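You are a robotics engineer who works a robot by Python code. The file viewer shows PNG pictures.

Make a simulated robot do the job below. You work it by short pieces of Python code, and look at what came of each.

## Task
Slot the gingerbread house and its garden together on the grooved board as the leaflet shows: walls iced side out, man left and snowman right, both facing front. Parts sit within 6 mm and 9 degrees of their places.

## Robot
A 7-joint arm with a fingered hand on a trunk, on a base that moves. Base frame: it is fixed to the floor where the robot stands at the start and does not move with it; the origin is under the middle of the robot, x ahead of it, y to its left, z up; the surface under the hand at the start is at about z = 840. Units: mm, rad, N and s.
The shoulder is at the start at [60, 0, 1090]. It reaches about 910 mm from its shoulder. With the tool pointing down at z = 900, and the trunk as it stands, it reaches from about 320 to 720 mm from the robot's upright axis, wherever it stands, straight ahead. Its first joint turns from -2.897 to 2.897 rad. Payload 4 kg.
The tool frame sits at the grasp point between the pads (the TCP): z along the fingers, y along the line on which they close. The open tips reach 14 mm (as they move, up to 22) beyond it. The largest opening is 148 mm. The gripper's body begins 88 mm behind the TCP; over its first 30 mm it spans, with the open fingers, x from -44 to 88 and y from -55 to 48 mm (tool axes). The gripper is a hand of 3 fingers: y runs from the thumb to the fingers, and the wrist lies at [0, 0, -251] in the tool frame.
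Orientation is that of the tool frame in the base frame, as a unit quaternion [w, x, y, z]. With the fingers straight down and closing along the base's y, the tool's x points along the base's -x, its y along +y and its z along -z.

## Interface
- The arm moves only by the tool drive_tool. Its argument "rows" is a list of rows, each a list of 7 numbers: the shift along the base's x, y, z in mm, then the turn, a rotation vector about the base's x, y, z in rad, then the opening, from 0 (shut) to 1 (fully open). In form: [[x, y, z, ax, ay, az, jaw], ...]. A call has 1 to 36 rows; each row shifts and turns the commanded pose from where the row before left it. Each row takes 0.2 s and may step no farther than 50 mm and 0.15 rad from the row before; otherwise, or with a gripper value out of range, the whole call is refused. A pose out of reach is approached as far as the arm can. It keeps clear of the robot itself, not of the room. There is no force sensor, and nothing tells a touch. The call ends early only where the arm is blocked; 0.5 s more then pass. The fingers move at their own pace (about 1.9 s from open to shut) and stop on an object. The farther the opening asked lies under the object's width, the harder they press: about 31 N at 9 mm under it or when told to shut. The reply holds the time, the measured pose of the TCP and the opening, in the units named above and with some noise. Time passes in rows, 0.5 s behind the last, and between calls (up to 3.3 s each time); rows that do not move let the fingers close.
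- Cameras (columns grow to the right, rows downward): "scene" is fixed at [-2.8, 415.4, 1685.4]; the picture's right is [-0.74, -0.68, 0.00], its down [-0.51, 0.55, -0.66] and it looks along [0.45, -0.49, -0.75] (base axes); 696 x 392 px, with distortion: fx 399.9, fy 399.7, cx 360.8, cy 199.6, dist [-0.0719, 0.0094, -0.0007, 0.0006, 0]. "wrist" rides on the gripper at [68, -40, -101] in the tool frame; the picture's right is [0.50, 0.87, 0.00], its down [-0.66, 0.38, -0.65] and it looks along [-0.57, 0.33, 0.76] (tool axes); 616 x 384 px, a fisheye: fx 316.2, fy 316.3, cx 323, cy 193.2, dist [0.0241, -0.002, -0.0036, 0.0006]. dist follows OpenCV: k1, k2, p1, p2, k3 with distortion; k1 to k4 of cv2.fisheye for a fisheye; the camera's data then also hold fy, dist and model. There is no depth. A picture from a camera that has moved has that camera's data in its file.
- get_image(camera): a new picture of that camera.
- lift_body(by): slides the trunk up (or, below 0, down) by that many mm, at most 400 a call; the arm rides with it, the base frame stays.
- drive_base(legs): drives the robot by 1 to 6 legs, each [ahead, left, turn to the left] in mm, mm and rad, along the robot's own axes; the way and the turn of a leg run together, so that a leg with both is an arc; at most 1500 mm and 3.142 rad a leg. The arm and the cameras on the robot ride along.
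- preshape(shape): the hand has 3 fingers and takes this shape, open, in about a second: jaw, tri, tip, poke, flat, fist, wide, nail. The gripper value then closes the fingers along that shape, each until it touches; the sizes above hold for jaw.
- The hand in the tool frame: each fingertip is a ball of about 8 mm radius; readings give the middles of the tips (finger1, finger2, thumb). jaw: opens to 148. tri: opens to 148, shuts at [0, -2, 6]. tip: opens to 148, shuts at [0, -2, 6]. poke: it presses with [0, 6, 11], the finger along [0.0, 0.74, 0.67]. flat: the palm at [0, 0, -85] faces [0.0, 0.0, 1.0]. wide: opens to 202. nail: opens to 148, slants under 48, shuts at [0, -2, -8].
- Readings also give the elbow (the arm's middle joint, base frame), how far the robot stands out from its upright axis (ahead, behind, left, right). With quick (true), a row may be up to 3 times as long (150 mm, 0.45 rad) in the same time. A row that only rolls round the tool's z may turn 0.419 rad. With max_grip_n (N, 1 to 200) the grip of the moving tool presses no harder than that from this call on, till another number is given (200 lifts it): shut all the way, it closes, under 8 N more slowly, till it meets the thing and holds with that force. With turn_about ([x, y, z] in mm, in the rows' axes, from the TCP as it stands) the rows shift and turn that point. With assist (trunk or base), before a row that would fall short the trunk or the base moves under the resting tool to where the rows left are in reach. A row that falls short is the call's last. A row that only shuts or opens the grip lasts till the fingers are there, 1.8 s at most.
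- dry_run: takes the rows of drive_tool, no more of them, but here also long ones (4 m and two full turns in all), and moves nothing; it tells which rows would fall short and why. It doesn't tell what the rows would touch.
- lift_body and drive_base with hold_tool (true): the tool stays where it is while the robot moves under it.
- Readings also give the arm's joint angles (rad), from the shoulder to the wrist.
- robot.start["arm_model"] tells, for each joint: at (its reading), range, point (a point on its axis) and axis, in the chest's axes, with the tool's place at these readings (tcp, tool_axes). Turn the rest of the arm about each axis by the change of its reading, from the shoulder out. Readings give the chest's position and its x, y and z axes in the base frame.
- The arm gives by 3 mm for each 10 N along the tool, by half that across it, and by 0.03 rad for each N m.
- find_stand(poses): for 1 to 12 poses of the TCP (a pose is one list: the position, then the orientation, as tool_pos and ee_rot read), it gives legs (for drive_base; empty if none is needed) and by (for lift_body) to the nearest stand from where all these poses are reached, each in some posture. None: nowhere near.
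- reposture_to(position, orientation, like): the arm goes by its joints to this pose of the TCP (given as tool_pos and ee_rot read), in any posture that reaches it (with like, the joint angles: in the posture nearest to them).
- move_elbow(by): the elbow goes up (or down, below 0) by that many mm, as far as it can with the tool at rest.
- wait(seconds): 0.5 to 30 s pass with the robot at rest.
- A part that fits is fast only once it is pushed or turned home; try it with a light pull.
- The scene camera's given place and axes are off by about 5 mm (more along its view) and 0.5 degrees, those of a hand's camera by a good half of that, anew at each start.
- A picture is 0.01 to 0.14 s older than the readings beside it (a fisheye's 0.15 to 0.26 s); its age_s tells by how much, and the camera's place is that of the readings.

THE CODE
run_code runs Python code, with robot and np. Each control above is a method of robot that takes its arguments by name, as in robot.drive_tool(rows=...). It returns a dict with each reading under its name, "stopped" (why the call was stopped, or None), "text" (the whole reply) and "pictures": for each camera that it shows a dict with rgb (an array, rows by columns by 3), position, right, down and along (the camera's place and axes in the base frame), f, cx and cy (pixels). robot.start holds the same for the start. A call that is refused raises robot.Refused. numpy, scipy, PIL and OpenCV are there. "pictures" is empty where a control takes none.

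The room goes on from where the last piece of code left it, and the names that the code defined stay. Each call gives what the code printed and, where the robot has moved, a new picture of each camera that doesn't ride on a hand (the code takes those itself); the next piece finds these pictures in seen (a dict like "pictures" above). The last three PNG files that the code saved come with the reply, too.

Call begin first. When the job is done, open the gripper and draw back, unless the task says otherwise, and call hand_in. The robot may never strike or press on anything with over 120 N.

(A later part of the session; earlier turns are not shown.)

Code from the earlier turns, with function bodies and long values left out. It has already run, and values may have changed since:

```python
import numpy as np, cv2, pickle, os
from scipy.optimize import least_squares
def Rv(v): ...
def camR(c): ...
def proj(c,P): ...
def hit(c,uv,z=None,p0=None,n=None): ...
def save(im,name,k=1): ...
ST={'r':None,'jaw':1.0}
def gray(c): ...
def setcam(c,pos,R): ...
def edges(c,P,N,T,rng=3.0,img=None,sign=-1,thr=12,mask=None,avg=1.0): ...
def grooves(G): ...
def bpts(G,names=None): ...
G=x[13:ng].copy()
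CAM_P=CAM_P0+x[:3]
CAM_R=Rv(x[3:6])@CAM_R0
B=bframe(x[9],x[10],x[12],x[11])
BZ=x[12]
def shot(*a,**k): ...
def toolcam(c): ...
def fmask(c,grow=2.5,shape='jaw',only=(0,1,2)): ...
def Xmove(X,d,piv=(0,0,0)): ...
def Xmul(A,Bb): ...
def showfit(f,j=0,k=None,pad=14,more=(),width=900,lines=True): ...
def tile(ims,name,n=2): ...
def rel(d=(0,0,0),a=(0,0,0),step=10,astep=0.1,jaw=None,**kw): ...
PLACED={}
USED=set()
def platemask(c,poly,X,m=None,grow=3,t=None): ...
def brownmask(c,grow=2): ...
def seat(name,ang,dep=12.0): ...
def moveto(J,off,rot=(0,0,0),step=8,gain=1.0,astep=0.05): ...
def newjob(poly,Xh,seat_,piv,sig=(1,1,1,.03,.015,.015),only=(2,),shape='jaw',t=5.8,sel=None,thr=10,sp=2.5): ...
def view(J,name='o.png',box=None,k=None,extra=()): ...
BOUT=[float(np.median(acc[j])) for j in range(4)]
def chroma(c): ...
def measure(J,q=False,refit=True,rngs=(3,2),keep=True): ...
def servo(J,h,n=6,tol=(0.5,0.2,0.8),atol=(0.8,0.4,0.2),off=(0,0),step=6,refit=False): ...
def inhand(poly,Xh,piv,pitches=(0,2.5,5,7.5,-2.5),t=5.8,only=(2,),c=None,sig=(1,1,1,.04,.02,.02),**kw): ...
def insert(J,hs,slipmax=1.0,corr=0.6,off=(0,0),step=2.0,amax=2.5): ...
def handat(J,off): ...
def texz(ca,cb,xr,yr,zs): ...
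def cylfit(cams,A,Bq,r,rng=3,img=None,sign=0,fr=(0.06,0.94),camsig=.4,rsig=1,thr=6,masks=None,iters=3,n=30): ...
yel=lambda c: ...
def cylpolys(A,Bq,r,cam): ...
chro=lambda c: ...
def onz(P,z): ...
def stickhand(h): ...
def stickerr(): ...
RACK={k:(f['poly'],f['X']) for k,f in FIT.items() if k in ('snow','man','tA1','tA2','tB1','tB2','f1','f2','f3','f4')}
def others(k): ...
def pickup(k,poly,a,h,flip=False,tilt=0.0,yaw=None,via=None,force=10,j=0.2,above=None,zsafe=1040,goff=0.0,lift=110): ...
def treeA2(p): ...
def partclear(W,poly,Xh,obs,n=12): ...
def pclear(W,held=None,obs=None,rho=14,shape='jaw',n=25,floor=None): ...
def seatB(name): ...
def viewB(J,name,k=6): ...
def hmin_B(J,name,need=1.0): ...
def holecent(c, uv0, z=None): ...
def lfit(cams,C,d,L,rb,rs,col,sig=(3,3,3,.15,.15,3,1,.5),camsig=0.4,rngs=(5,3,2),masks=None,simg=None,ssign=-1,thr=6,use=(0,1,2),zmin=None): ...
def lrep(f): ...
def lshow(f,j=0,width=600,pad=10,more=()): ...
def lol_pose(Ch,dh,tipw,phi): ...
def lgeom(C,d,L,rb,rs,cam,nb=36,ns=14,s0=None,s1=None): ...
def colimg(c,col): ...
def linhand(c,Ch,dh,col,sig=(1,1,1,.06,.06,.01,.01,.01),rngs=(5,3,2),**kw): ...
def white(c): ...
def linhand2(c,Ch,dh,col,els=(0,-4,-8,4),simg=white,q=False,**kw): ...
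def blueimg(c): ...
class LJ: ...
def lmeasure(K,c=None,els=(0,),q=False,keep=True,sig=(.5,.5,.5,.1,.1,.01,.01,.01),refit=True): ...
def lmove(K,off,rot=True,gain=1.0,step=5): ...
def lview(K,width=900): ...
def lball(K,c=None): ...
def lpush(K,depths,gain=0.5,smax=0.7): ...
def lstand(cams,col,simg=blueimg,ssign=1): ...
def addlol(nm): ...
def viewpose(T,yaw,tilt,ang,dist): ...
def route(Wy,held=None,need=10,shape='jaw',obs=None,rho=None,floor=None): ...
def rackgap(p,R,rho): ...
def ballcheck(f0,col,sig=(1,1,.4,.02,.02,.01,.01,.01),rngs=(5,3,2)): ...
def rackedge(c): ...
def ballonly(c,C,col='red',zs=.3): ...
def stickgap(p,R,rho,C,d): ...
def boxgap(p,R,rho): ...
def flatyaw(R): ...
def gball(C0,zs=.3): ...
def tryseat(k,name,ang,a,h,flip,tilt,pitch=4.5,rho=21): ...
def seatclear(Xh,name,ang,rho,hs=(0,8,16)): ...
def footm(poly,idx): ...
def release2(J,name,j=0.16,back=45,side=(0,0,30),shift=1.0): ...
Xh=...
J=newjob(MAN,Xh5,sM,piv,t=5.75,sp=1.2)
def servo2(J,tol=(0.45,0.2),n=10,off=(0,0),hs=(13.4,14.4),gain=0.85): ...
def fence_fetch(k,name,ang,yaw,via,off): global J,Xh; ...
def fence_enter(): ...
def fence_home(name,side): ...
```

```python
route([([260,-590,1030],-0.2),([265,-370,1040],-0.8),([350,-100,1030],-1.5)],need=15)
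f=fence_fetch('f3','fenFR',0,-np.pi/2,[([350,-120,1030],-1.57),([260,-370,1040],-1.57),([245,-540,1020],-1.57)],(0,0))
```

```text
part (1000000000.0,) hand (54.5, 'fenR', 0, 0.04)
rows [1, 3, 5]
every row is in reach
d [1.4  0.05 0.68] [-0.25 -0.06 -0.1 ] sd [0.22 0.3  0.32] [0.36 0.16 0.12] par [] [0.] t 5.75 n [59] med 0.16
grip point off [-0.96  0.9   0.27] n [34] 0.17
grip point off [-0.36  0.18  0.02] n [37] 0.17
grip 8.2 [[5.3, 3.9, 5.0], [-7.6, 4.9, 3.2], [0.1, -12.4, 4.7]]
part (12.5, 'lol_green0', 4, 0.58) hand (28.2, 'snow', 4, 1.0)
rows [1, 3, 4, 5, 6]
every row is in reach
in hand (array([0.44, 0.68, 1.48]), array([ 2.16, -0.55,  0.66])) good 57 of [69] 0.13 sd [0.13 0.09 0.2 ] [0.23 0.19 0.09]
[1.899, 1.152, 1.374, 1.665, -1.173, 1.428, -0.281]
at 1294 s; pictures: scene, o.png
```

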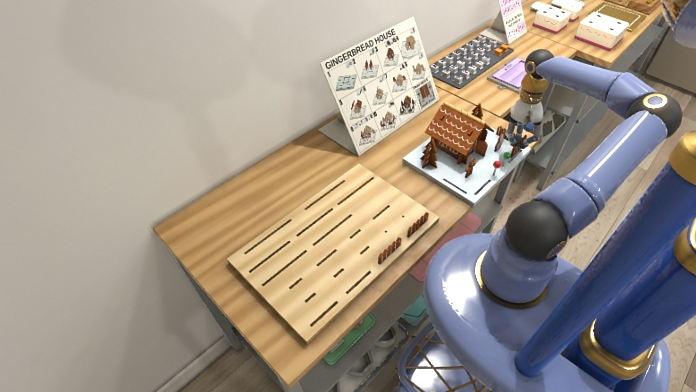

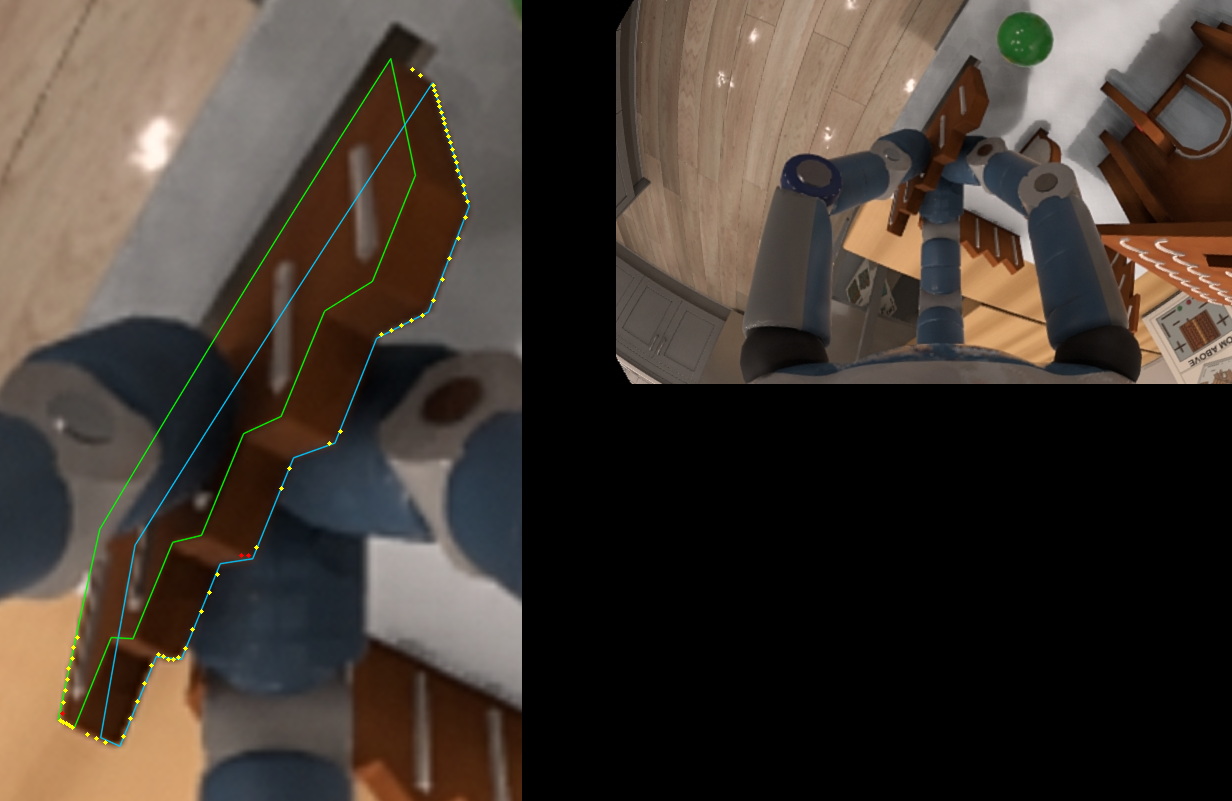

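```python
measure(J,refit=False); moveto(J,[0,6,26],step=4); measure(J); measure(J); i1=showfit(J.f,0,width=800)
ok=fence_enter(); save(i1,'o2.png')
```

```text
off [-0.29 -0.44 30.36] [-1.84 -0.27  0.92] | slip [0. 0. 0.] [0. 0. 0.] n 0 0.00 | loc [ 0.39  0.05 -0.04] 7 0.03
off [ 0.21  5.39 25.99] [ 0.02  0.04 -0.1 ] | slip [ 0.02  0.07 -0.04] [ 0.08 -0.03 -0.01] n 95 0.13 | loc [ 0.27  0.86 -0.27] 8 0.07
off [ 0.21  5.37 26.01] [ 0.03  0.05 -0.03] | slip [-0.02 -0.    0.04] [0.01 0.01 0.01] n 89 0.12 | loc [ 0.17  0.87 -0.3 ] 9 0.11
off [ 0.19  5.4  25.98] [ 0.03  0.05 -0.04] | slip [0. 0. 0.] [0. 0. 0.] n 89 0.12 | loc [ 0.16  0.84 -0.32] 9 0.13
off [-0.16 -1.04 17.47] [-0.36  0.16 -0.09] | slip [-0.1  -0.33  0.2 ] [-0.37  0.07  0.01] n 79 0.10 | loc [ 0.04  1.1  -0.03] 1 0.01
off [ 0.75  0.36 14.73] [-0.4   0.15 -0.06] | slip [0. 0. 0.] [0. 0. 0.] n 79 0.10 | loc [0.06 1.43 0.35] 2 0.20
off [ 0.17 -1.38 14.54] [-0.32  0.11 -0.07] | slip [0. 0. 0.] [0. 0. 0.] n 79 0.10 | loc [0.02 0.6  0.22] 2 0.10
off [-0.05 -1.34 14.64] [-0.32  0.26  0.01] | slip [-0.19 -0.    0.07] [0.   0.15 0.08] n 79 0.11 | loc [0.02 0.58 0.25] 2 0.11
[ 0.25  0.37 13.82] [-0.56  1.07 14.95] [ 0.29  0.19 13.46] off [ 0.28  0.13 13.46] [-0.34  0.27  0.04] | slip [ 0.05  0.   -0.03] [-0.    0.   -0.03] n 58 0.08 | loc [ 0.    0.06 -0.01] 1 0.00
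off [-0.32 -0.84 10.11] [-0.38  0.28  0.01] | slip [ 0.23 -0.22 -0.04] [-0.39 -0.25 -0.05] n 59 0.10 | loc [ 0.02  0.63 -0.07] 1 0.03
True
at 1307 s; pictures: scene, o.png, o2.png
```

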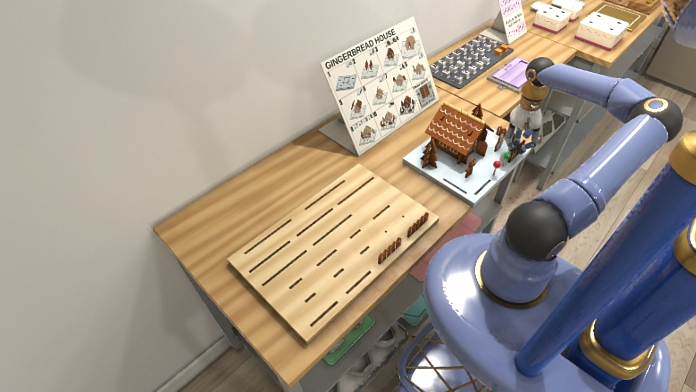

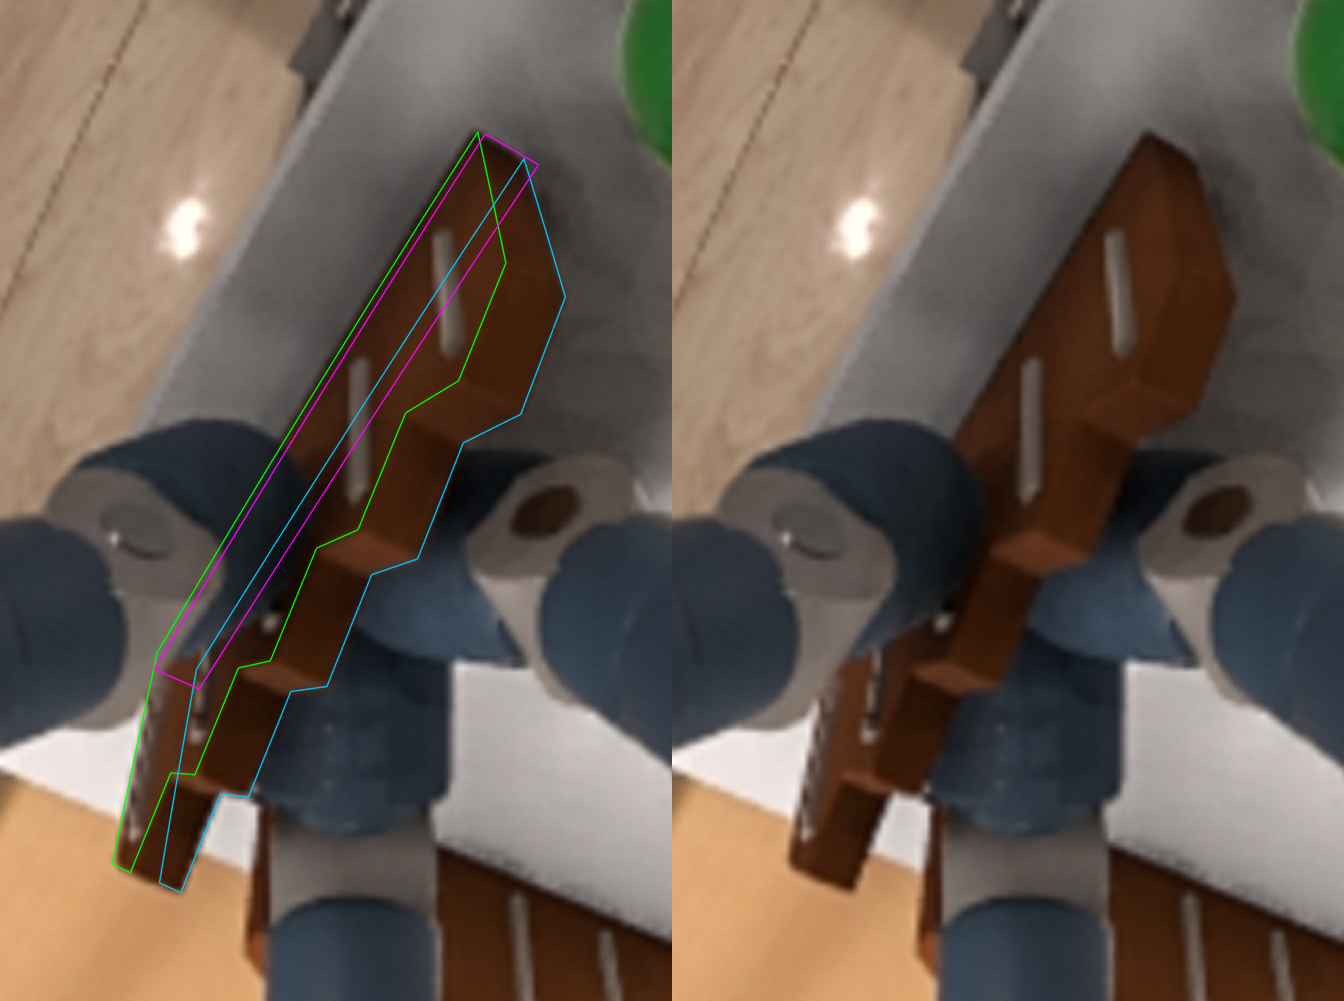

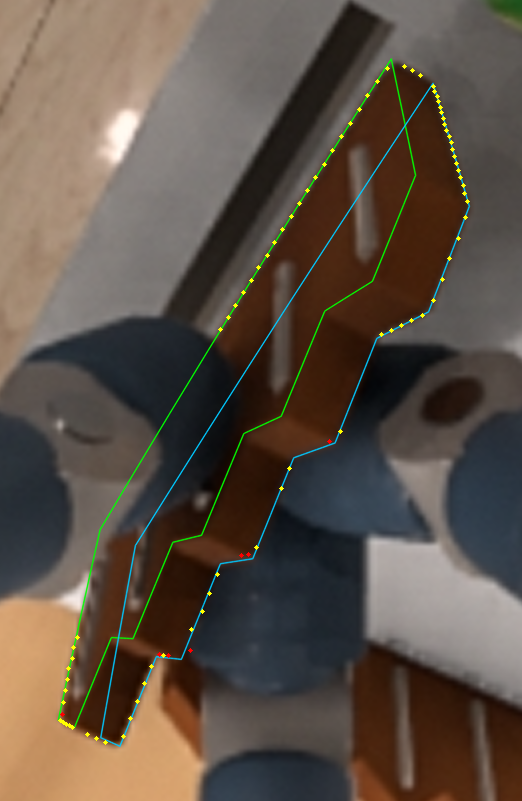

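```python
ok=insert(J,[7.5,4.5,2,0.6,-0.4],corr=0.15,slipmax=0.9); print(ok)
if ok or J.e[0][2]<1:
    f=release2(J,'fenFR',j=0.18,back=32,side=(-20,0,45)); tile([showfit(f,j,width=600) for j in range(3)],'o.png',3)
else: view(J)
```

```text
off [0.28 0.24 7.32] [-0.35  0.26  0.04] | slip [ 0.2  -0.19 -0.01] [-0.3  -0.17 -0.09] n 58 0.08 | loc [ 0.02  0.47 -0.06] 1 0.03
off [ 1.3  -0.12  3.9 ] [-0.33  0.24 -0.  ] | slip [ 0.11 -0.13 -0.01] [-0.17 -0.06 -0.06] n 60 0.10 | loc [-0.01 -0.31  0.04] 1 0.02
off [0.2  0.29 2.85] [-0.31  0.32  0.03] | slip [ 0.29 -0.06 -0.05] [-0.08 -0.23 -0.12] n 60 0.12 | loc [ 0.04  1.03 -0.13] 1 0.06
off [0.98 0.36 0.01] [-0.36  0.28  0.  ] | slip [ 0.2   0.01 -0.13] [-0.02 -0.22  0.06] n 59 0.15 | loc [-0.01 -0.16  0.02] 1 0.01
off [0.97 0.32 0.01] [-0.36  0.28 -0.  ] | slip [ 0.35 -0.05  0.  ] [-0.04 -0.47 -0.06] n 60 0.14 | loc [-0.   -0.09  0.01] 1 0.01
True
part (1000000000.0,) hand (9.8, 'fenR', 0, 0.04)
stands at [ 1.14  0.86 -0.03] [ 0.51 -0.41  0.02] n [29, 53, 62] med 0.10 board shift [ 0.02 -0.15  0.01]
at 1319 s; pictures: scene, o.png
```

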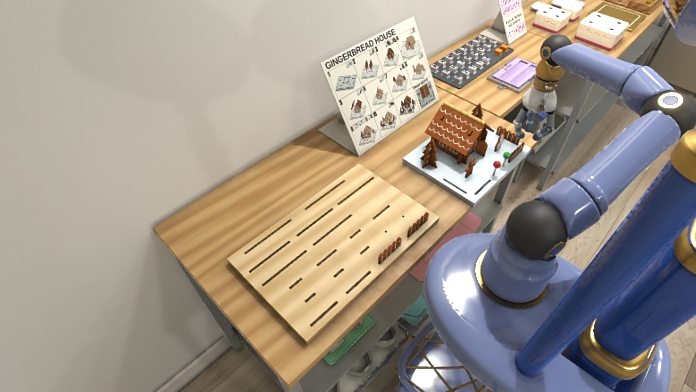

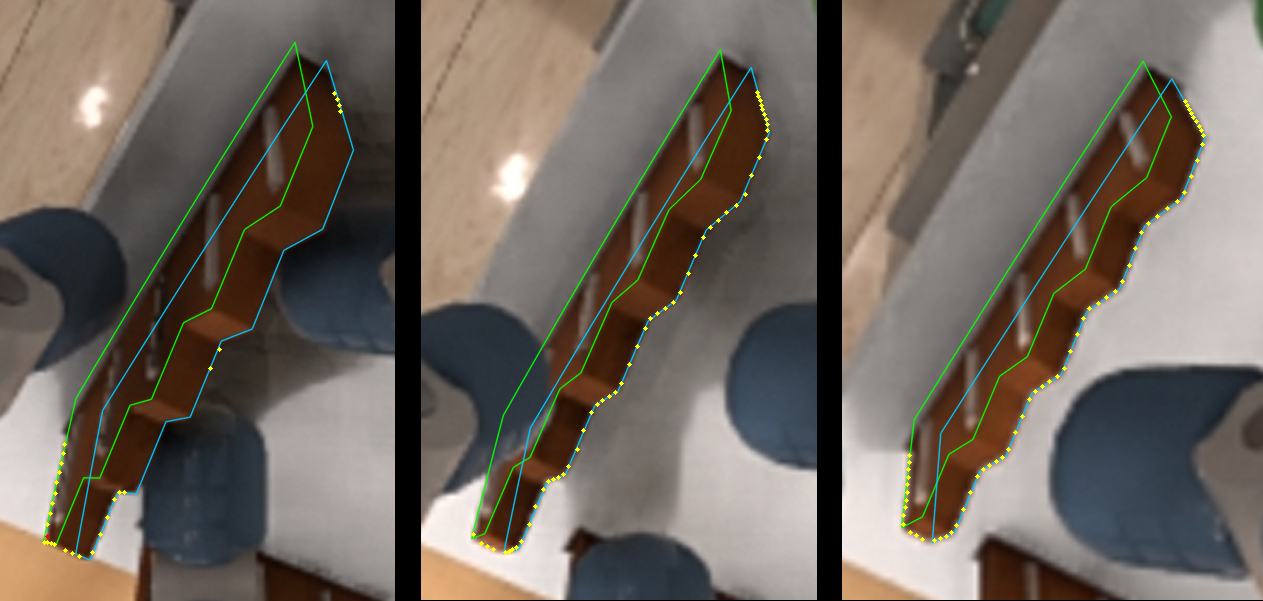

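```python
def locate(c,held=None,shape='jaw',rngs=(4,2.5,2),sp=2.0,outline=True,q=True,mask=None):
    m=(fmask(c,shape=shape) if mask is None else mask)|brownmask(c)
    if held is not None: m=platemask(toolcam(c),held[0],held[1],m,3)
    for k,(poly,X) in PLACED.items(): m=platemask(c,poly,Xmul(B,X),m,2)
    names=[k for k in grooves(G) if k not in USED]
    P,N,T=bpts(G,names) if names else (np.zeros((0,3)),)*3; ng=len(P)
    P2=[];N2=[];T2=[]
    for u in np.linspace(BOUT[0]+4,BOUT[1]-4,52): P2+=[[u,BOUT[2],0],[u,BOUT[3],0]]; N2+=[[0,-1,0],[0,1,0]]; T2+=[[1,0,0]]*2
    for v in np.linspace(BOUT[2]+4,BOUT[3]-4,44): P2+=[[BOUT[0],v,0],[BOUT[1],v,0]]; N2+=[[-1,0,0],[1,0,0]]; T2+=[[0,1,0]]*2
    P2,N2,T2=[np.array(a,float) for a in (P2,N2,T2)]; C=(np.array(c['position'])-B[0])@B[1]; s_=((C-P2)*N2).sum(1); k=np.abs(s_)>3; P2[s_>0,2]=-18.1
    k&=(s_<0)|(N2[:,1]>-.5)
    P=np.vstack([P,P2[k]]); N=np.vstack([N,N2[k]]); T=np.vstack([T,T2[k]]); low=np.r_[np.zeros(ng,bool),(s_>0)[k]]
    P=B[0]+P@B[1].T; N=N@B[1].T; T=T@B[1].T
    p0=np.array(c['position'],float); R0=camR(c); x=np.zeros(6); gray(c); bl=c['rgb'][...,2].astype(float)*.5+c['rgb'][...,1]*.5
    f=lambda x:setcam(c,p0+x[:3],Rv(x[3:])@R0); sg=np.array([sp,sp,.7,.001,.001,.0015+sp*.002]); io=np.where(~low)[0][ng:]
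    for rg in rngs:
        oo=[]
        if ng: i,uv,n,b=edges(f(x),P[:ng],N[:ng],T[:ng],rg,mask=m,img=bl); oo.append((i,uv,n))
        i,uv,n,b=edges(f(x),P[io],N[io],T[io],rg,mask=m,img=bl,thr=14); oo.append((io[i],uv,n)); rest=np.setdiff1d(io,io[i])
        i,uv,n,b=edges(f(x),P[rest],N[rest],T[rest],rg,mask=m,img=chroma(c),thr=9); oo.append((rest[i],uv,n))
        i,uv,n=[np.concatenate([o[k] for o in oo]) for k in range(3)]; w=np.where(i<ng,1,.42)
        def res(y):
            r=((proj(f(y*sg),P[i])-uv)*n).sum(1)*w/0.3; return np.r_[np.sign(r)*np.sqrt(np.log1p(r*r)),y]
        s=least_squares(res,x/sg,max_nfev=40); x=s.x*sg
    cc=f(x); r=((proj(cc,P[i])-uv)*n).sum(1); sd=np.sqrt(np.diag(np.linalg.inv(s.jac.T@s.jac)))*sg
    cc['loc']=dict(x=x,n=len(i),med=float(np.median(np.abs(r))) if len(i) else 9,uv=uv,r=r,sd=sd)
    cc['hR']=camR(cc)@CAM_R.T; cc['hp']=cc['position']-cc['hR']@CAM_P; cc['hp0']=c['hp']; cc['hR0']=c['hR']
    if not q: print('loc',x[:3],np.degrees(x[3:]),'n',len(i),'med %.2f'%cc['loc']['med'],'sd',sd[:3])
    return cc
locate(shot(),q=False)
route([([240,-560,1020],-1.57),([260,-370,1040],-1.57),([340,-120,1030],-1.57)],need=15)
f=fence_fetch('f2','fenFL',0,-np.pi/2,[([330,-200,1020],-1.57),([265,-350,1010],-1.57)],(0,6))
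measure(J); print(J.c['loc']['sd'][:3],J.c['loc']['med'])
```

```text
loc [ 0.32  0.81 -0.02] [ 0.   -0.   -0.02] n 8 med 0.06 sd [1.33 0.65 0.64]
part (1000000000.0,) hand (54.3, 'lol_green0', 0, 0.04)
rows [1, 2, 4]
every row is in reach
d [ 1.21 -1.13  0.6 ] [ 0.1  -0.04 -0.1 ] sd [0.26 0.33 0.37] [0.38 0.16 0.15] par [] [0.] t 5.75 n [48] med 0.15
grip point off [-1.05 -0.71  0.99] n [40] 0.16
grip point off [-0.26 -0.11 -0.4 ] n [39] 0.18
grip 7.4 [[6.7, 5.0, 4.5], [-5.5, 5.1, 5.8], [0.5, -12.4, 5.7]]
part (11.9, 'lol_red0', 3, 0.58) hand (20.2, 'man', 3, 1.0)
rows [1, 2, 3, 4]
every row is in reach
in hand (array([0.32, 3.18, 0.63]), array([ 5.35, -0.99, -0.73])) good 76 of [89] 0.10 sd [0.07 0.05 0.14] [0.08 0.14 0.06]
[1.189, 0.305, 0.422, 2.231, -0.265, 0.71, -0.522]
off [-0.79  8.45 28.79] [ 1.31 -1.14 -0.97] | slip [ 0.   -0.    0.02] [-0.   -0.04 -0.01] n 92 0.11 | loc [ 1.11  0.35 -0.2 ] 32 0.09
[0.17 0.21 0.3 ] 0.09250140723562533
at 1344 s; pictures: scene, o.png
```

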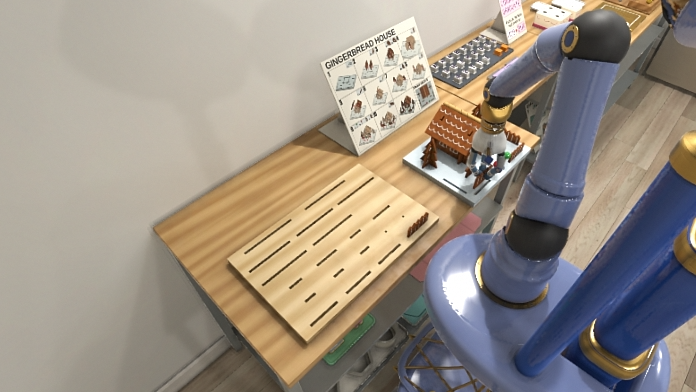

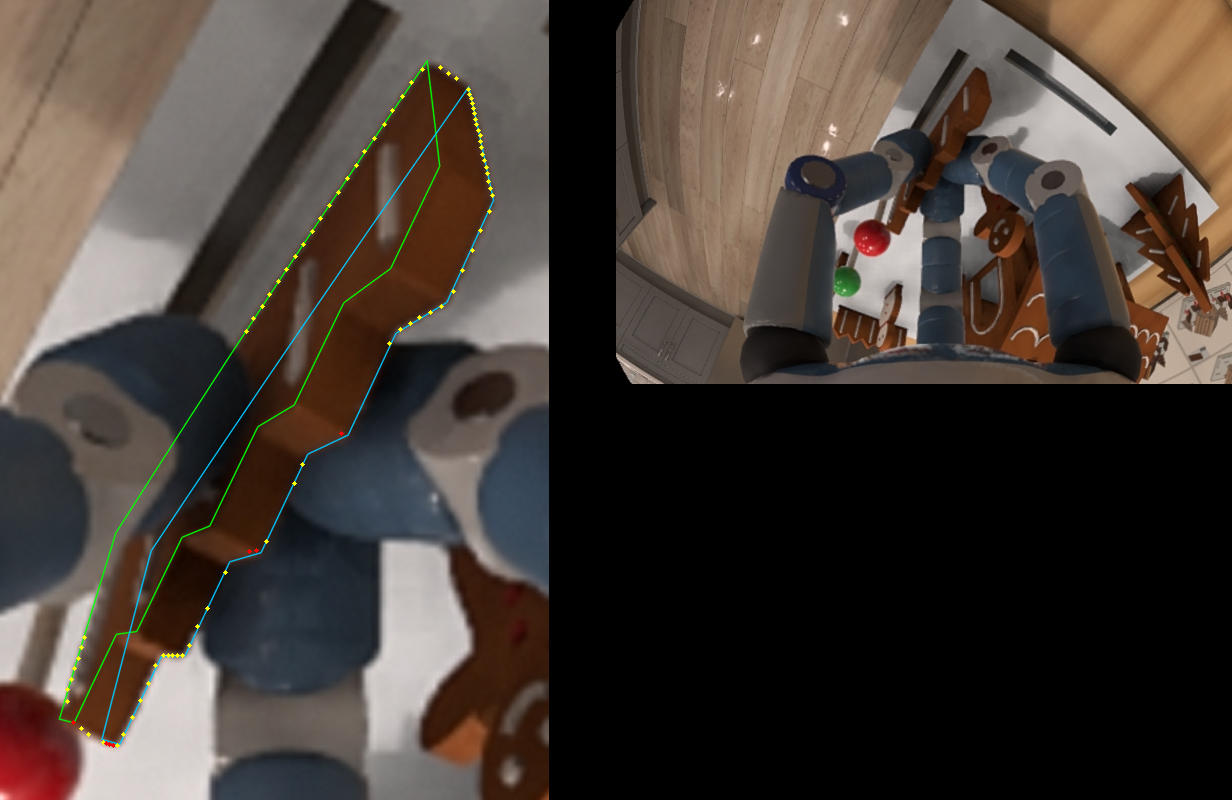

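```python
ok=fence_enter()
```

```text
off [-0.81  8.46 28.76] [ 1.31 -1.14 -0.98] | slip [0. 0. 0.] [0. 0. 0.] n 92 0.11 | loc [ 1.12  0.37 -0.23] 32 0.09
off [-0.26 -1.17 18.72] [ 0.03 -0.08  0.22] | slip [-0.07 -0.25  0.57] [-0.15 -0.08 -0.06] n 95 0.13 | loc [0.54 0.46 0.21] 23 0.11
off [ 0.11 -0.53 14.03] [ 0.09 -0.07  0.25] | slip [0. 0. 0.] [0. 0. 0.] n 95 0.13 | loc [1.29 0.6  0.1 ] 22 0.11
off [ 0.08 -0.41 14.51] [ 0.12 -0.07 -0.25] | slip [0. 0. 0.] [0. 0. 0.] n 95 0.13 | loc [0.48 0.28 0.77] 22 0.12
off [ 0.04 -0.51 14.56] [-0.   -0.11 -0.3 ] | slip [-0.02 -0.1   0.03] [-0.12 -0.04 -0.04] n 95 0.15 | loc [0.48 0.3  0.79] 22 0.13
off [ 0.83  0.03 14.74] [-0.04 -0.06  0.24] | slip [0. 0. 0.] [0. 0. 0.] n 95 0.15 | loc [ 1.11  0.05 -0.13] 23 0.10
[-0.68  0.01 13.52] [ 0.12 -0.54 14.5 ] [ 0.83  0.03 14.62] [ 0.02  0.75 14.1 ] [ 0.14 -0.57 13.97] [ 0.11  0.79 14.64] [-0.57  0.18 14.34] [ 0.2  -0.38 13.67] [ 0.21 -0.35 14.37] [-0.51  0.39 14.03] False
at 1361 s; pictures: scene, o.png
```

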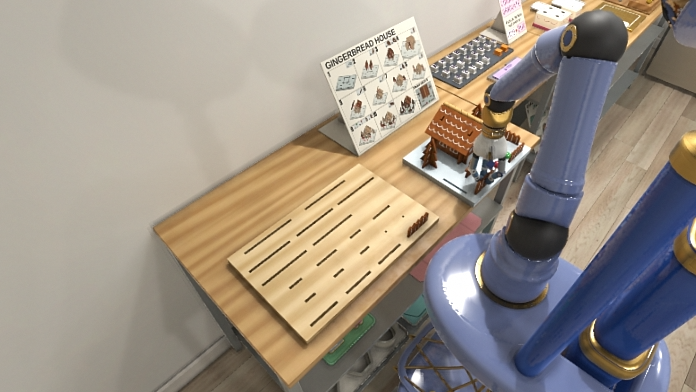

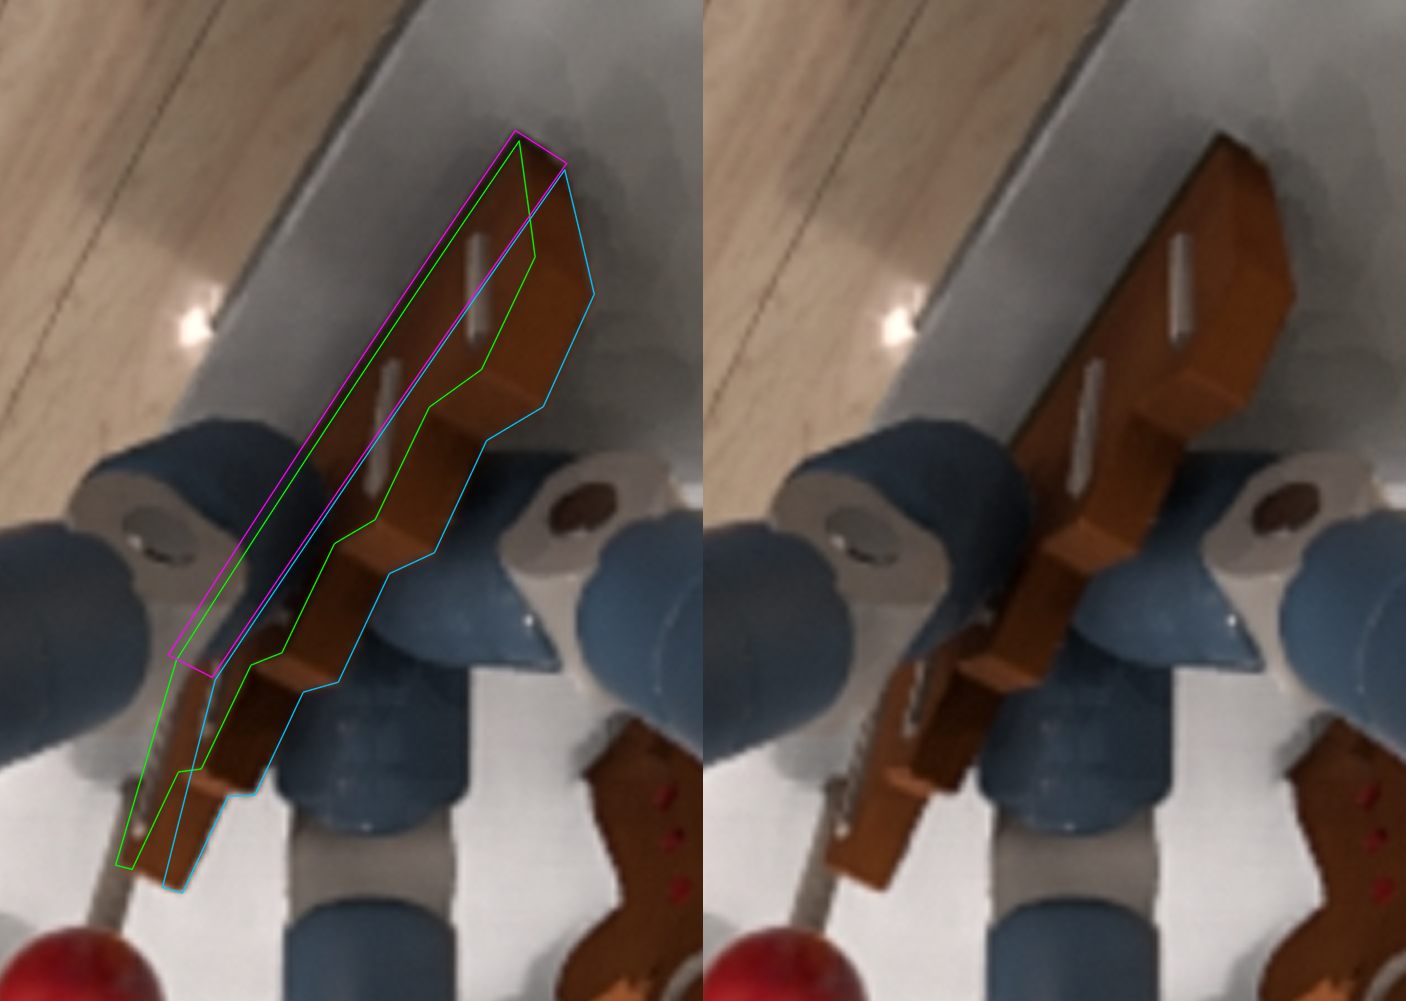

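```python
ok=servo2(J,tol=(0.6,0.22),hs=(13.7,14.7),gain=0.4,n=12)
if ok:
    measure(J,keep=False); ok=insert(J,[9.9],corr=0.2,slipmax=0.8)
print(ok); view(J)
```

```text
[-0.47  0.38 13.95] [ 0.18 -0.31 14.99] [ 0.2  -0.35 13.9 ] [ 0.22 -0.31 13.88] [ 0.17 -0.46 14.82] [-0.46  0.53 14.02] [-0.48  0.49 13.93] [-0.05 -0.   15.47] [-0.02  0.11 13.83] off [-0.03  0.11 13.83] [-0.03 -0.05  0.21] | slip [-0.2  -0.17  0.15] [-0.14  0.25 -0.01] n 95 0.13 | loc [0.73 0.94 0.12] 21 0.15
off [0.03 0.19 9.35] [-0.07 -0.09  0.18] | slip [-0.07 -0.16  0.06] [-0.22  0.09 -0.14] n 71 0.17 | loc [ 0.3  -0.27 -0.05] 22 0.12
True
at 1372 s; pictures: scene, o.png
```

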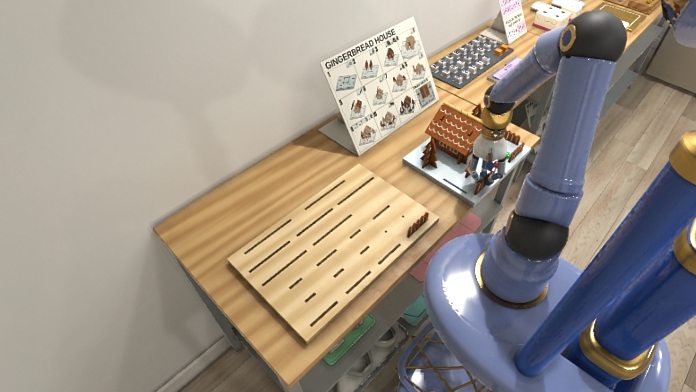

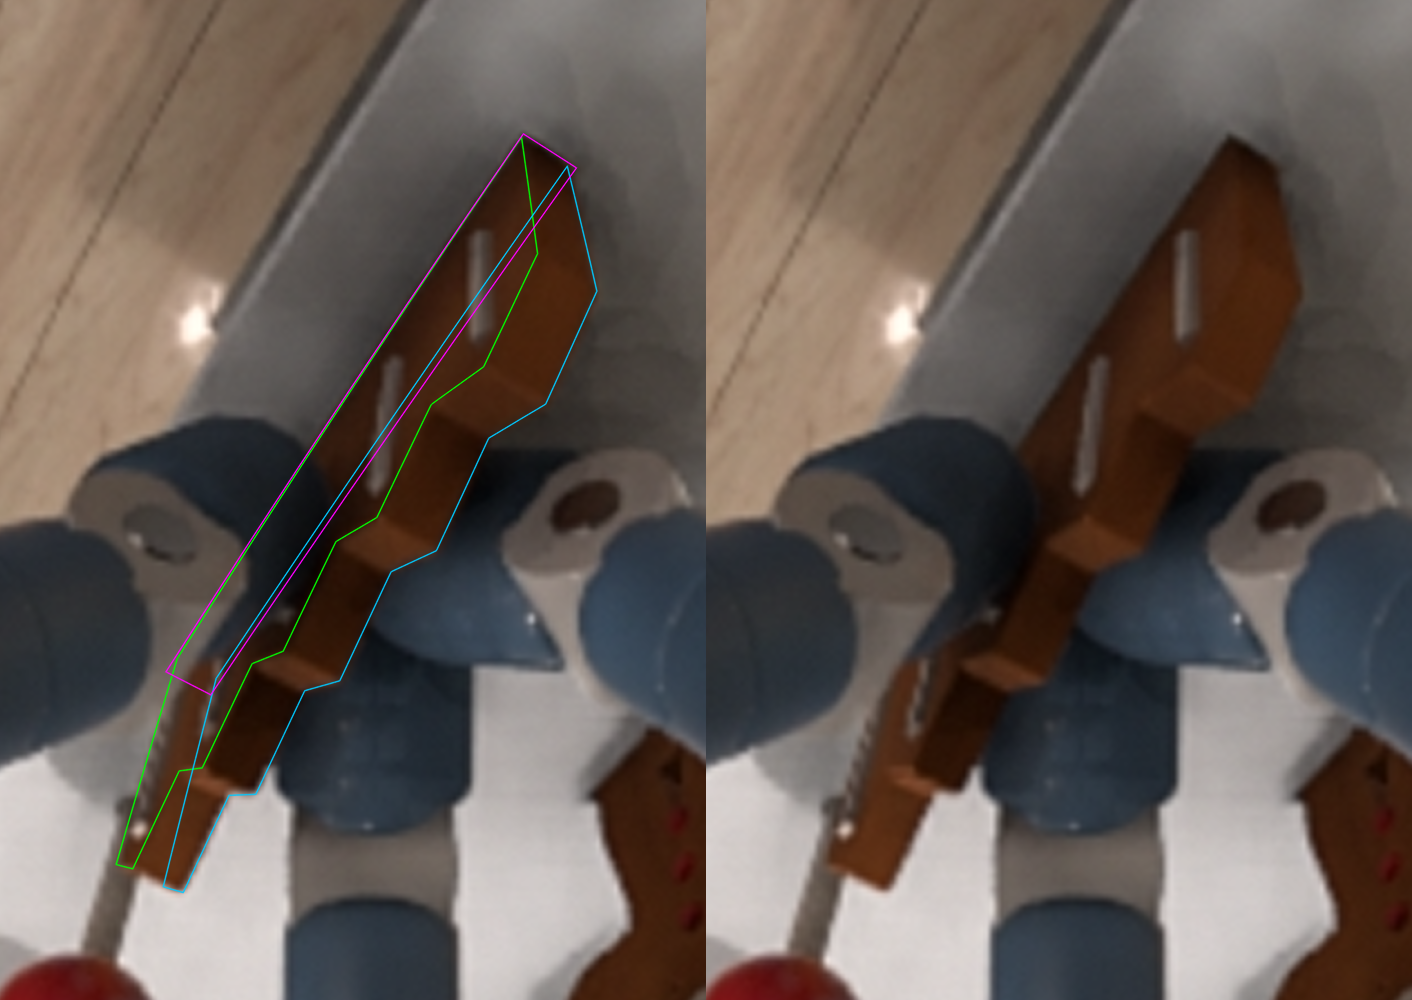

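```python
if fence_home('fenFL',(-10,15,50)):
    import shutil; shutil.copy('o.png','o2.png')
    route([([280,-330,1010],-1.57),([330,-200,1010],-1.57)],need=15)
    f=fence_fetch('f1','fenL',-np.pi/2,-np.pi,[([330,-250,1010],-2.4)],(0,5))
    measure(J); print(J.c['loc']['sd'][:3],J.c['loc']['med'])
```

```text
off [0.03 0.03 7.46] [-0.07 -0.08  0.16] | slip [ 0.01 -0.06 -0.02] [-0.14  0.06 -0.12] n 70 0.18 | loc [ 0.01 -0.14 -0.22] 22 0.17
off [0.27 0.04 2.76] [-0.08 -0.01  0.2 ] | slip [ 0.12  0.03 -0.1 ] [-0.09 -0.04 -0.02] n 69 0.15 | loc [ 0.29  0.63 -0.28] 20 0.17
off [0.3  0.02 1.43] [-0.03 -0.12  0.17] | slip [ 0.08 -0.1  -0.03] [-0.22 -0.04 -0.04] n 68 0.12 | loc [ 0.58  0.45 -0.42] 20 0.17
off [0.37 0.18 0.24] [-0.02 -0.05  0.18] | slip [ 0.21 -0.18  0.09] [-0.38 -0.37  0.02] n 66 0.14 | loc [0.26 0.2  0.17] 19 0.19
True
part (1000000000.0,) hand (9.7, 'floor', 0, 0.04)
stands at [ 0.74  0.37 -0.15] [ 0.11 -0.31  0.28] n [29, 52, 52] med 0.11 board shift [-0.38 -0.67  0.08]
part (1000000000.0,) hand (51.1, 'man', 0, 0.04)
rows [1, 2]
every row is in reach
d [ 0.66 -1.37  0.48] [ 0.08 -0.03 -0.22] sd [0.28 0.31 0.38] [0.38 0.16 0.13] par [] [0.] t 5.75 n [50] med 0.07
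grip point off [ 0.07 -0.57 -0.08] n [41] 0.17
grip 5.4 [[7.2, 5.4, 5.2], [-6.0, 4.9, 5.5], [-0.1, -11.6, 5.9]]
part (15.7, 'fenFL', 2, 1.0) hand (18.2, 'man', 2, 1.0)
rows [2, 4, 5]
every row is in reach
in hand (array([0.22, 2.35, 0.97]), array([ 2.43, -1.11,  0.47])) good 61 of [73] 0.12 sd [0.07 0.06 0.19] [0.09 0.13 0.07]
[1.279, 0.365, 0.656, 2.206, -0.244, 0.698, 1.147]
off [-2.56  4.06 28.44] [-1.65 -1.05  0.92] | slip [-0.    0.01  0.01] [-0.   -0.02  0.01] n 72 0.11 | loc [ 0.91  0.25 -0.06] 10 0.05
[0.25 0.26 0.5 ] 0.04825680657057076
at 1403 s; pictures: scene, o2.png, o.png
```

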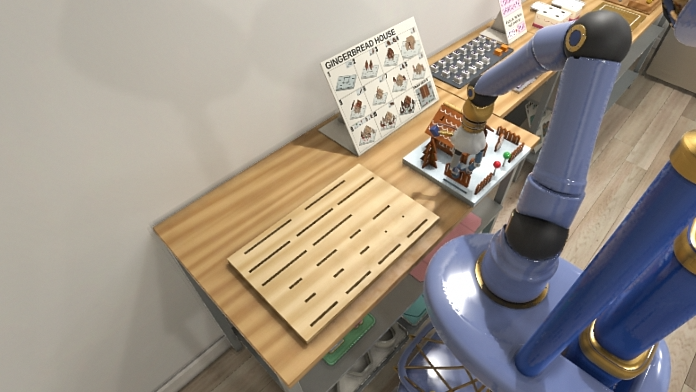

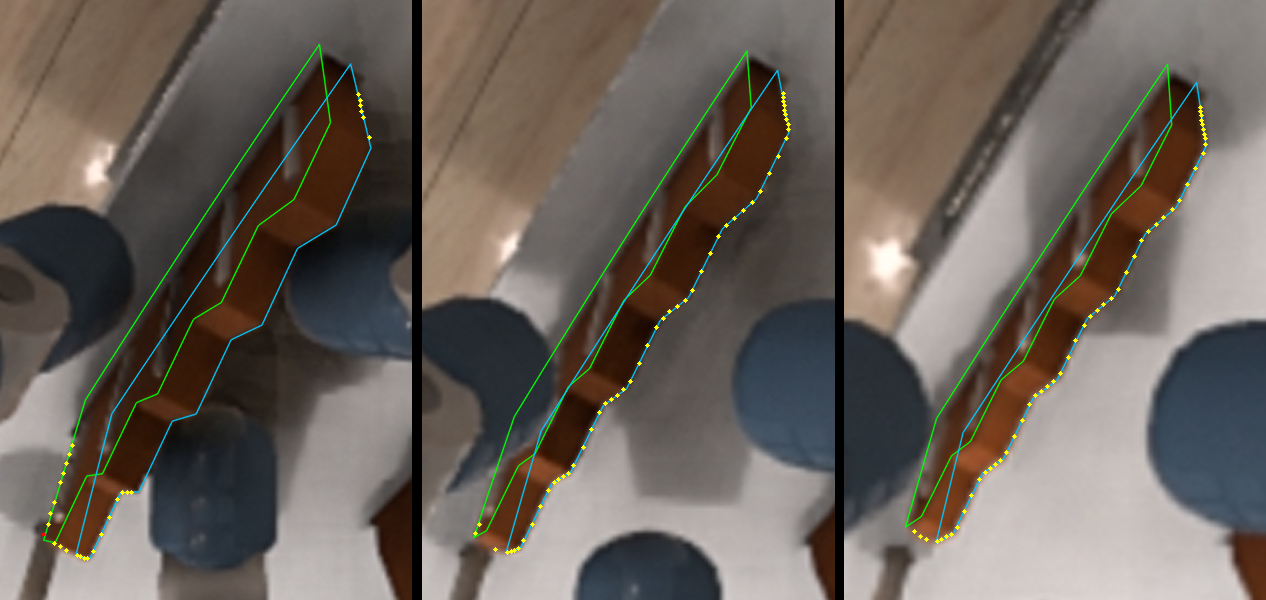

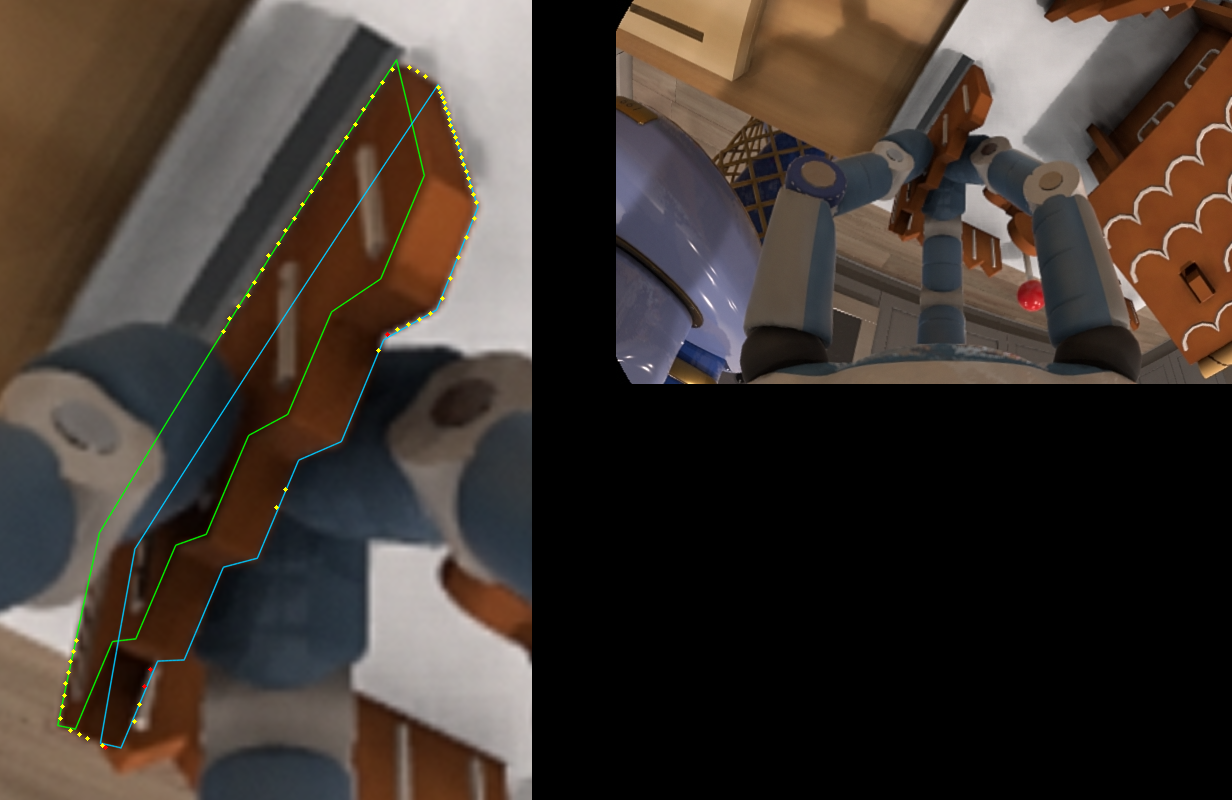

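```python
cc=J.c; vs=np.linspace(-70,60,40); P=B[0]+np.c_[np.full(40,BOUT[0]),vs,0*vs]@B[1].T
bl=cc['rgb'][...,2].astype(float)*.5+cc['rgb'][...,1]*.5
i,uv,nn,b=edges(cc,P,np.tile(B[1]@[-1,0,0],(40,1)),np.tile(B[1]@[0,1,0],(40,1)),3,mask=fmask(cc),img=bl)
Q=(np.array([hit(cc,u,BZ).ravel() for u in uv])-B[0])@B[1]; print(BOUT,len(i),Q[:,0].round(2),Q[:,1].round(0)); EL=np.median(Q[:,0])
_locate=locate
def locate(c,*a,**k):
    cc=_locate(c,*a,**k)
    if USEEDGE:
        i,uv,nn,b=edges(cc,P_,np.tile(B[1]@[-1,0,0],(40,1)),np.tile(B[1]@[0,1,0],(40,1)),4,mask=fmask(cc),img=cc['rgb'][...,2].astype(float)*.5+cc['rgb'][...,1]*.5)
        if len(i)>5:
            du=EL-np.median(((np.array([hit(cc,u,BZ).ravel() for u in uv])-B[0])@B[1])[:,0]); d=B[1][:,0]*du
            c2=setcam(cc,np.array(cc['position'])+d,camR(cc)); c2['hp']=cc['hp']+d; c2['hR']=cc['hR']; c2['loc']=cc['loc']; c2['du']=du; return c2
    return cc
P_=P.copy(); USEEDGE=True
def servo2(J,tol=(0.45,0.2),n=14,off=(0,0),hs=(13.4,14.4),gain=0.45):
    for i in range(n):
        e=J.e[0]; d=np.array(off)-e[:2]
        if (np.abs(d)<tol).all() and e[2]<15.2: return True
        h=hs[0] if e[2]>np.mean(hs) else hs[1]
        rel(J.goal[1]@np.r_[d*gain,h-e[2]],step=3); measure(J,refit=False,q=True); print(J.e[0],end=' ')
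    return False
ok=fence_enter()
```

```text
[-159.73360557067898, 159.93364109695466, -129.37221442732329, 130.3547520404125] 25 [-160.07 -159.99 -160.1  -160.18 -159.96 -159.99 -159.7  -160.04 -159.9  -160.23 -160.16 -160.24 -159.85 -160.18 -159.92 -159.85 -159.69 -159.58
 -159.54 -159.54 -159.58 -159.57 -159.51 -159.6  -159.54] [-70. -67. -63. -60. -57. -53. -50. -47. -43. -40. -37. -33. -30. -27. -23. -20. -17. -13. -10.  -7.  -3.  -0.   3.   7.  10.]
off [-2.56  4.07 28.46] [-1.65 -1.05  0.92] | slip [0. 0. 0.] [0. 0. 0.] n 72 0.11 | loc [ 0.92  0.25 -0.04] 10 0.06
off [ 1.72 -0.68 17.81] [-0.3  -0.1   0.06] | slip [ 0.22  0.07 -0.27] [-0.1  -0.09  0.05] n 79 0.15 | loc [0.55 0.33 0.12] 6 0.05
off [ 0.13 -0.2  14.74] [-0.27 -0.09  0.1 ] | slip [0. 0. 0.] [0. 0. 0.] n 79 0.15 | loc [ 0.09 -0.22  0.05] 4 0.04
off [ 0.1  -0.21 14.77] [-0.25 -0.01  0.1 ] | slip [-0.03  0.    0.03] [ 0.02  0.08 -0.01] n 81 0.13 | loc [ 0.09 -0.21  0.05] 4 0.03
[ 0.23 -0.16 13.4 ] off [ 0.22 -0.11 13.43] [-0.23 -0.03  0.06] | slip [-0.38 -0.64  0.43] [-0.68  0.08  0.13] n 58 0.11 | loc [ 0.33  0.32 -0.13] 4 0.04
off [-0.19  0.49  9.08] [-0.21 -0.01  0.12] | slip [-0.36 -0.62  0.12] [-0.83  0.3   0.12] n 60 0.16 | loc [ 0.06  0.02 -0.01] 4 0.02
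True
at 1410 s; pictures: scene, o.png
```

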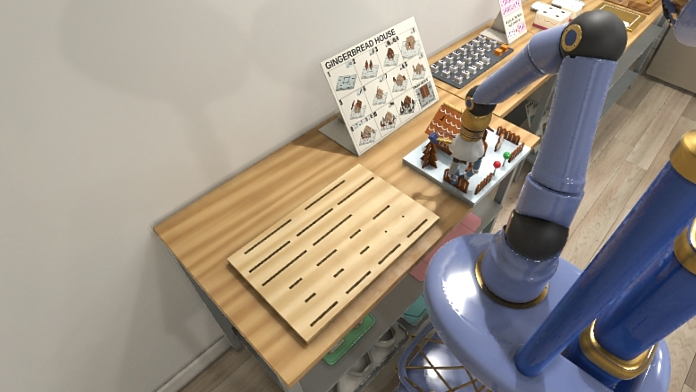

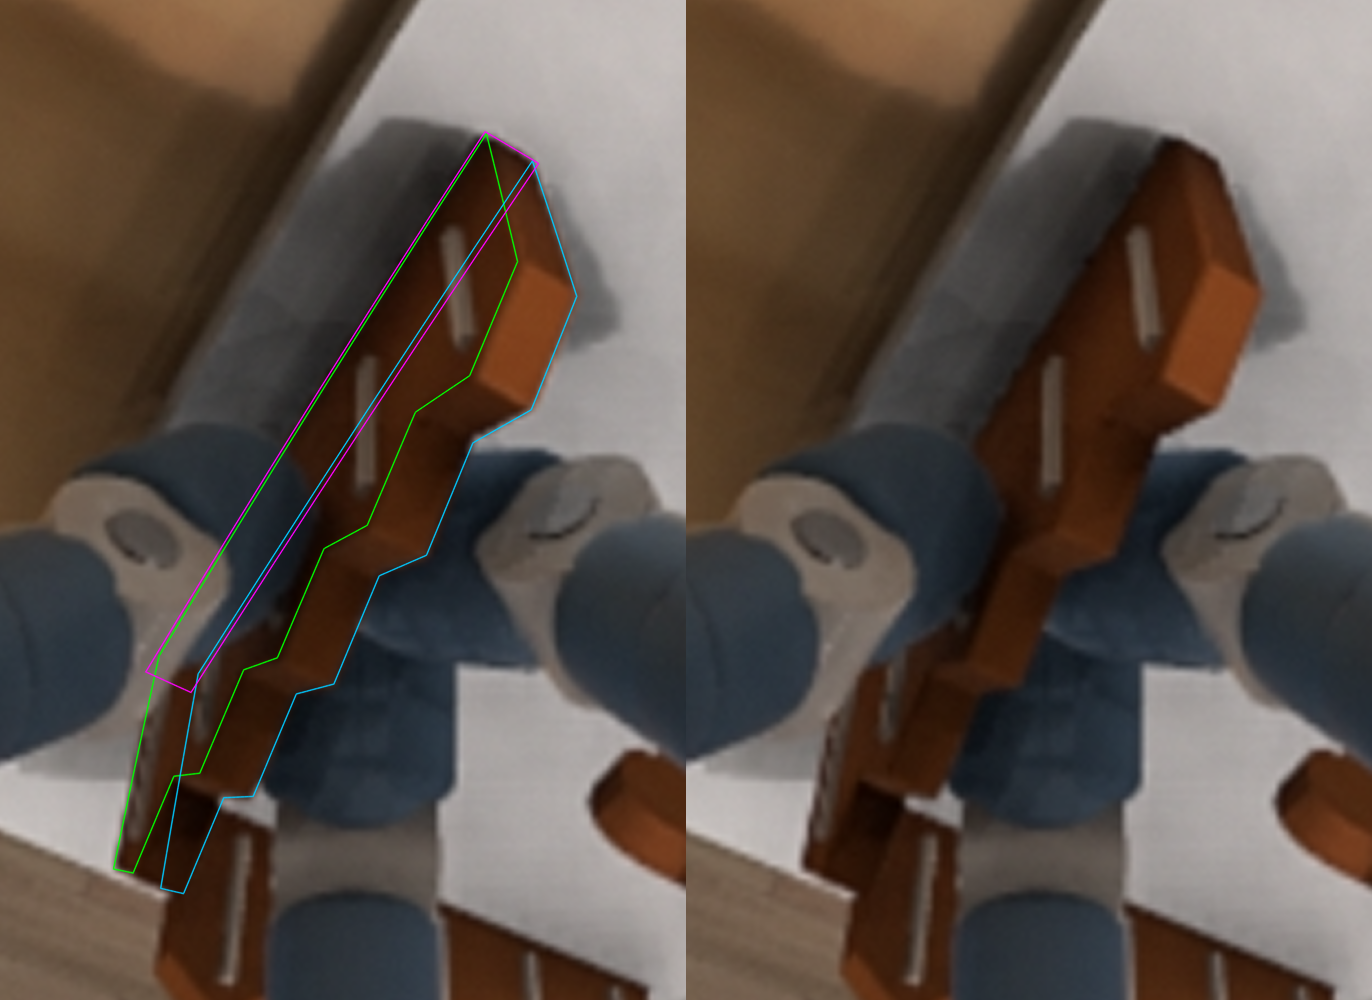

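```python
ok=insert(J,[6.5,3.5,1.2,-0.2],corr=0.3,slipmax=0.9); print(ok)
if ok or J.e[0][2]<1:
    f=release2(J,'fenL',j=0.18,back=32,side=(0,20,50)); tile([showfit(f,j,width=600) for j in range(3)],'o.png',3)
else: view(J)
USEEDGE=False
```

```text
off [ 0.33 -0.68  7.95] [-0.13  0.02  0.15] | slip [-0.7   0.24  0.32] [ 0.66  1.01 -0.4 ] n 62 0.14 | loc [ 0.2   0.4  -0.14] 6 0.06
off [ 1.61 -0.46  4.21] [-0.34 -0.02  0.19] | slip [-0.43  1.37  0.05] [ 1.78  3.99 -1.14] n 62 0.14 | loc [ 0.71 -0.48  0.04] 8 0.04
halt
False
at 1413 s; pictures: scene, o.png
```

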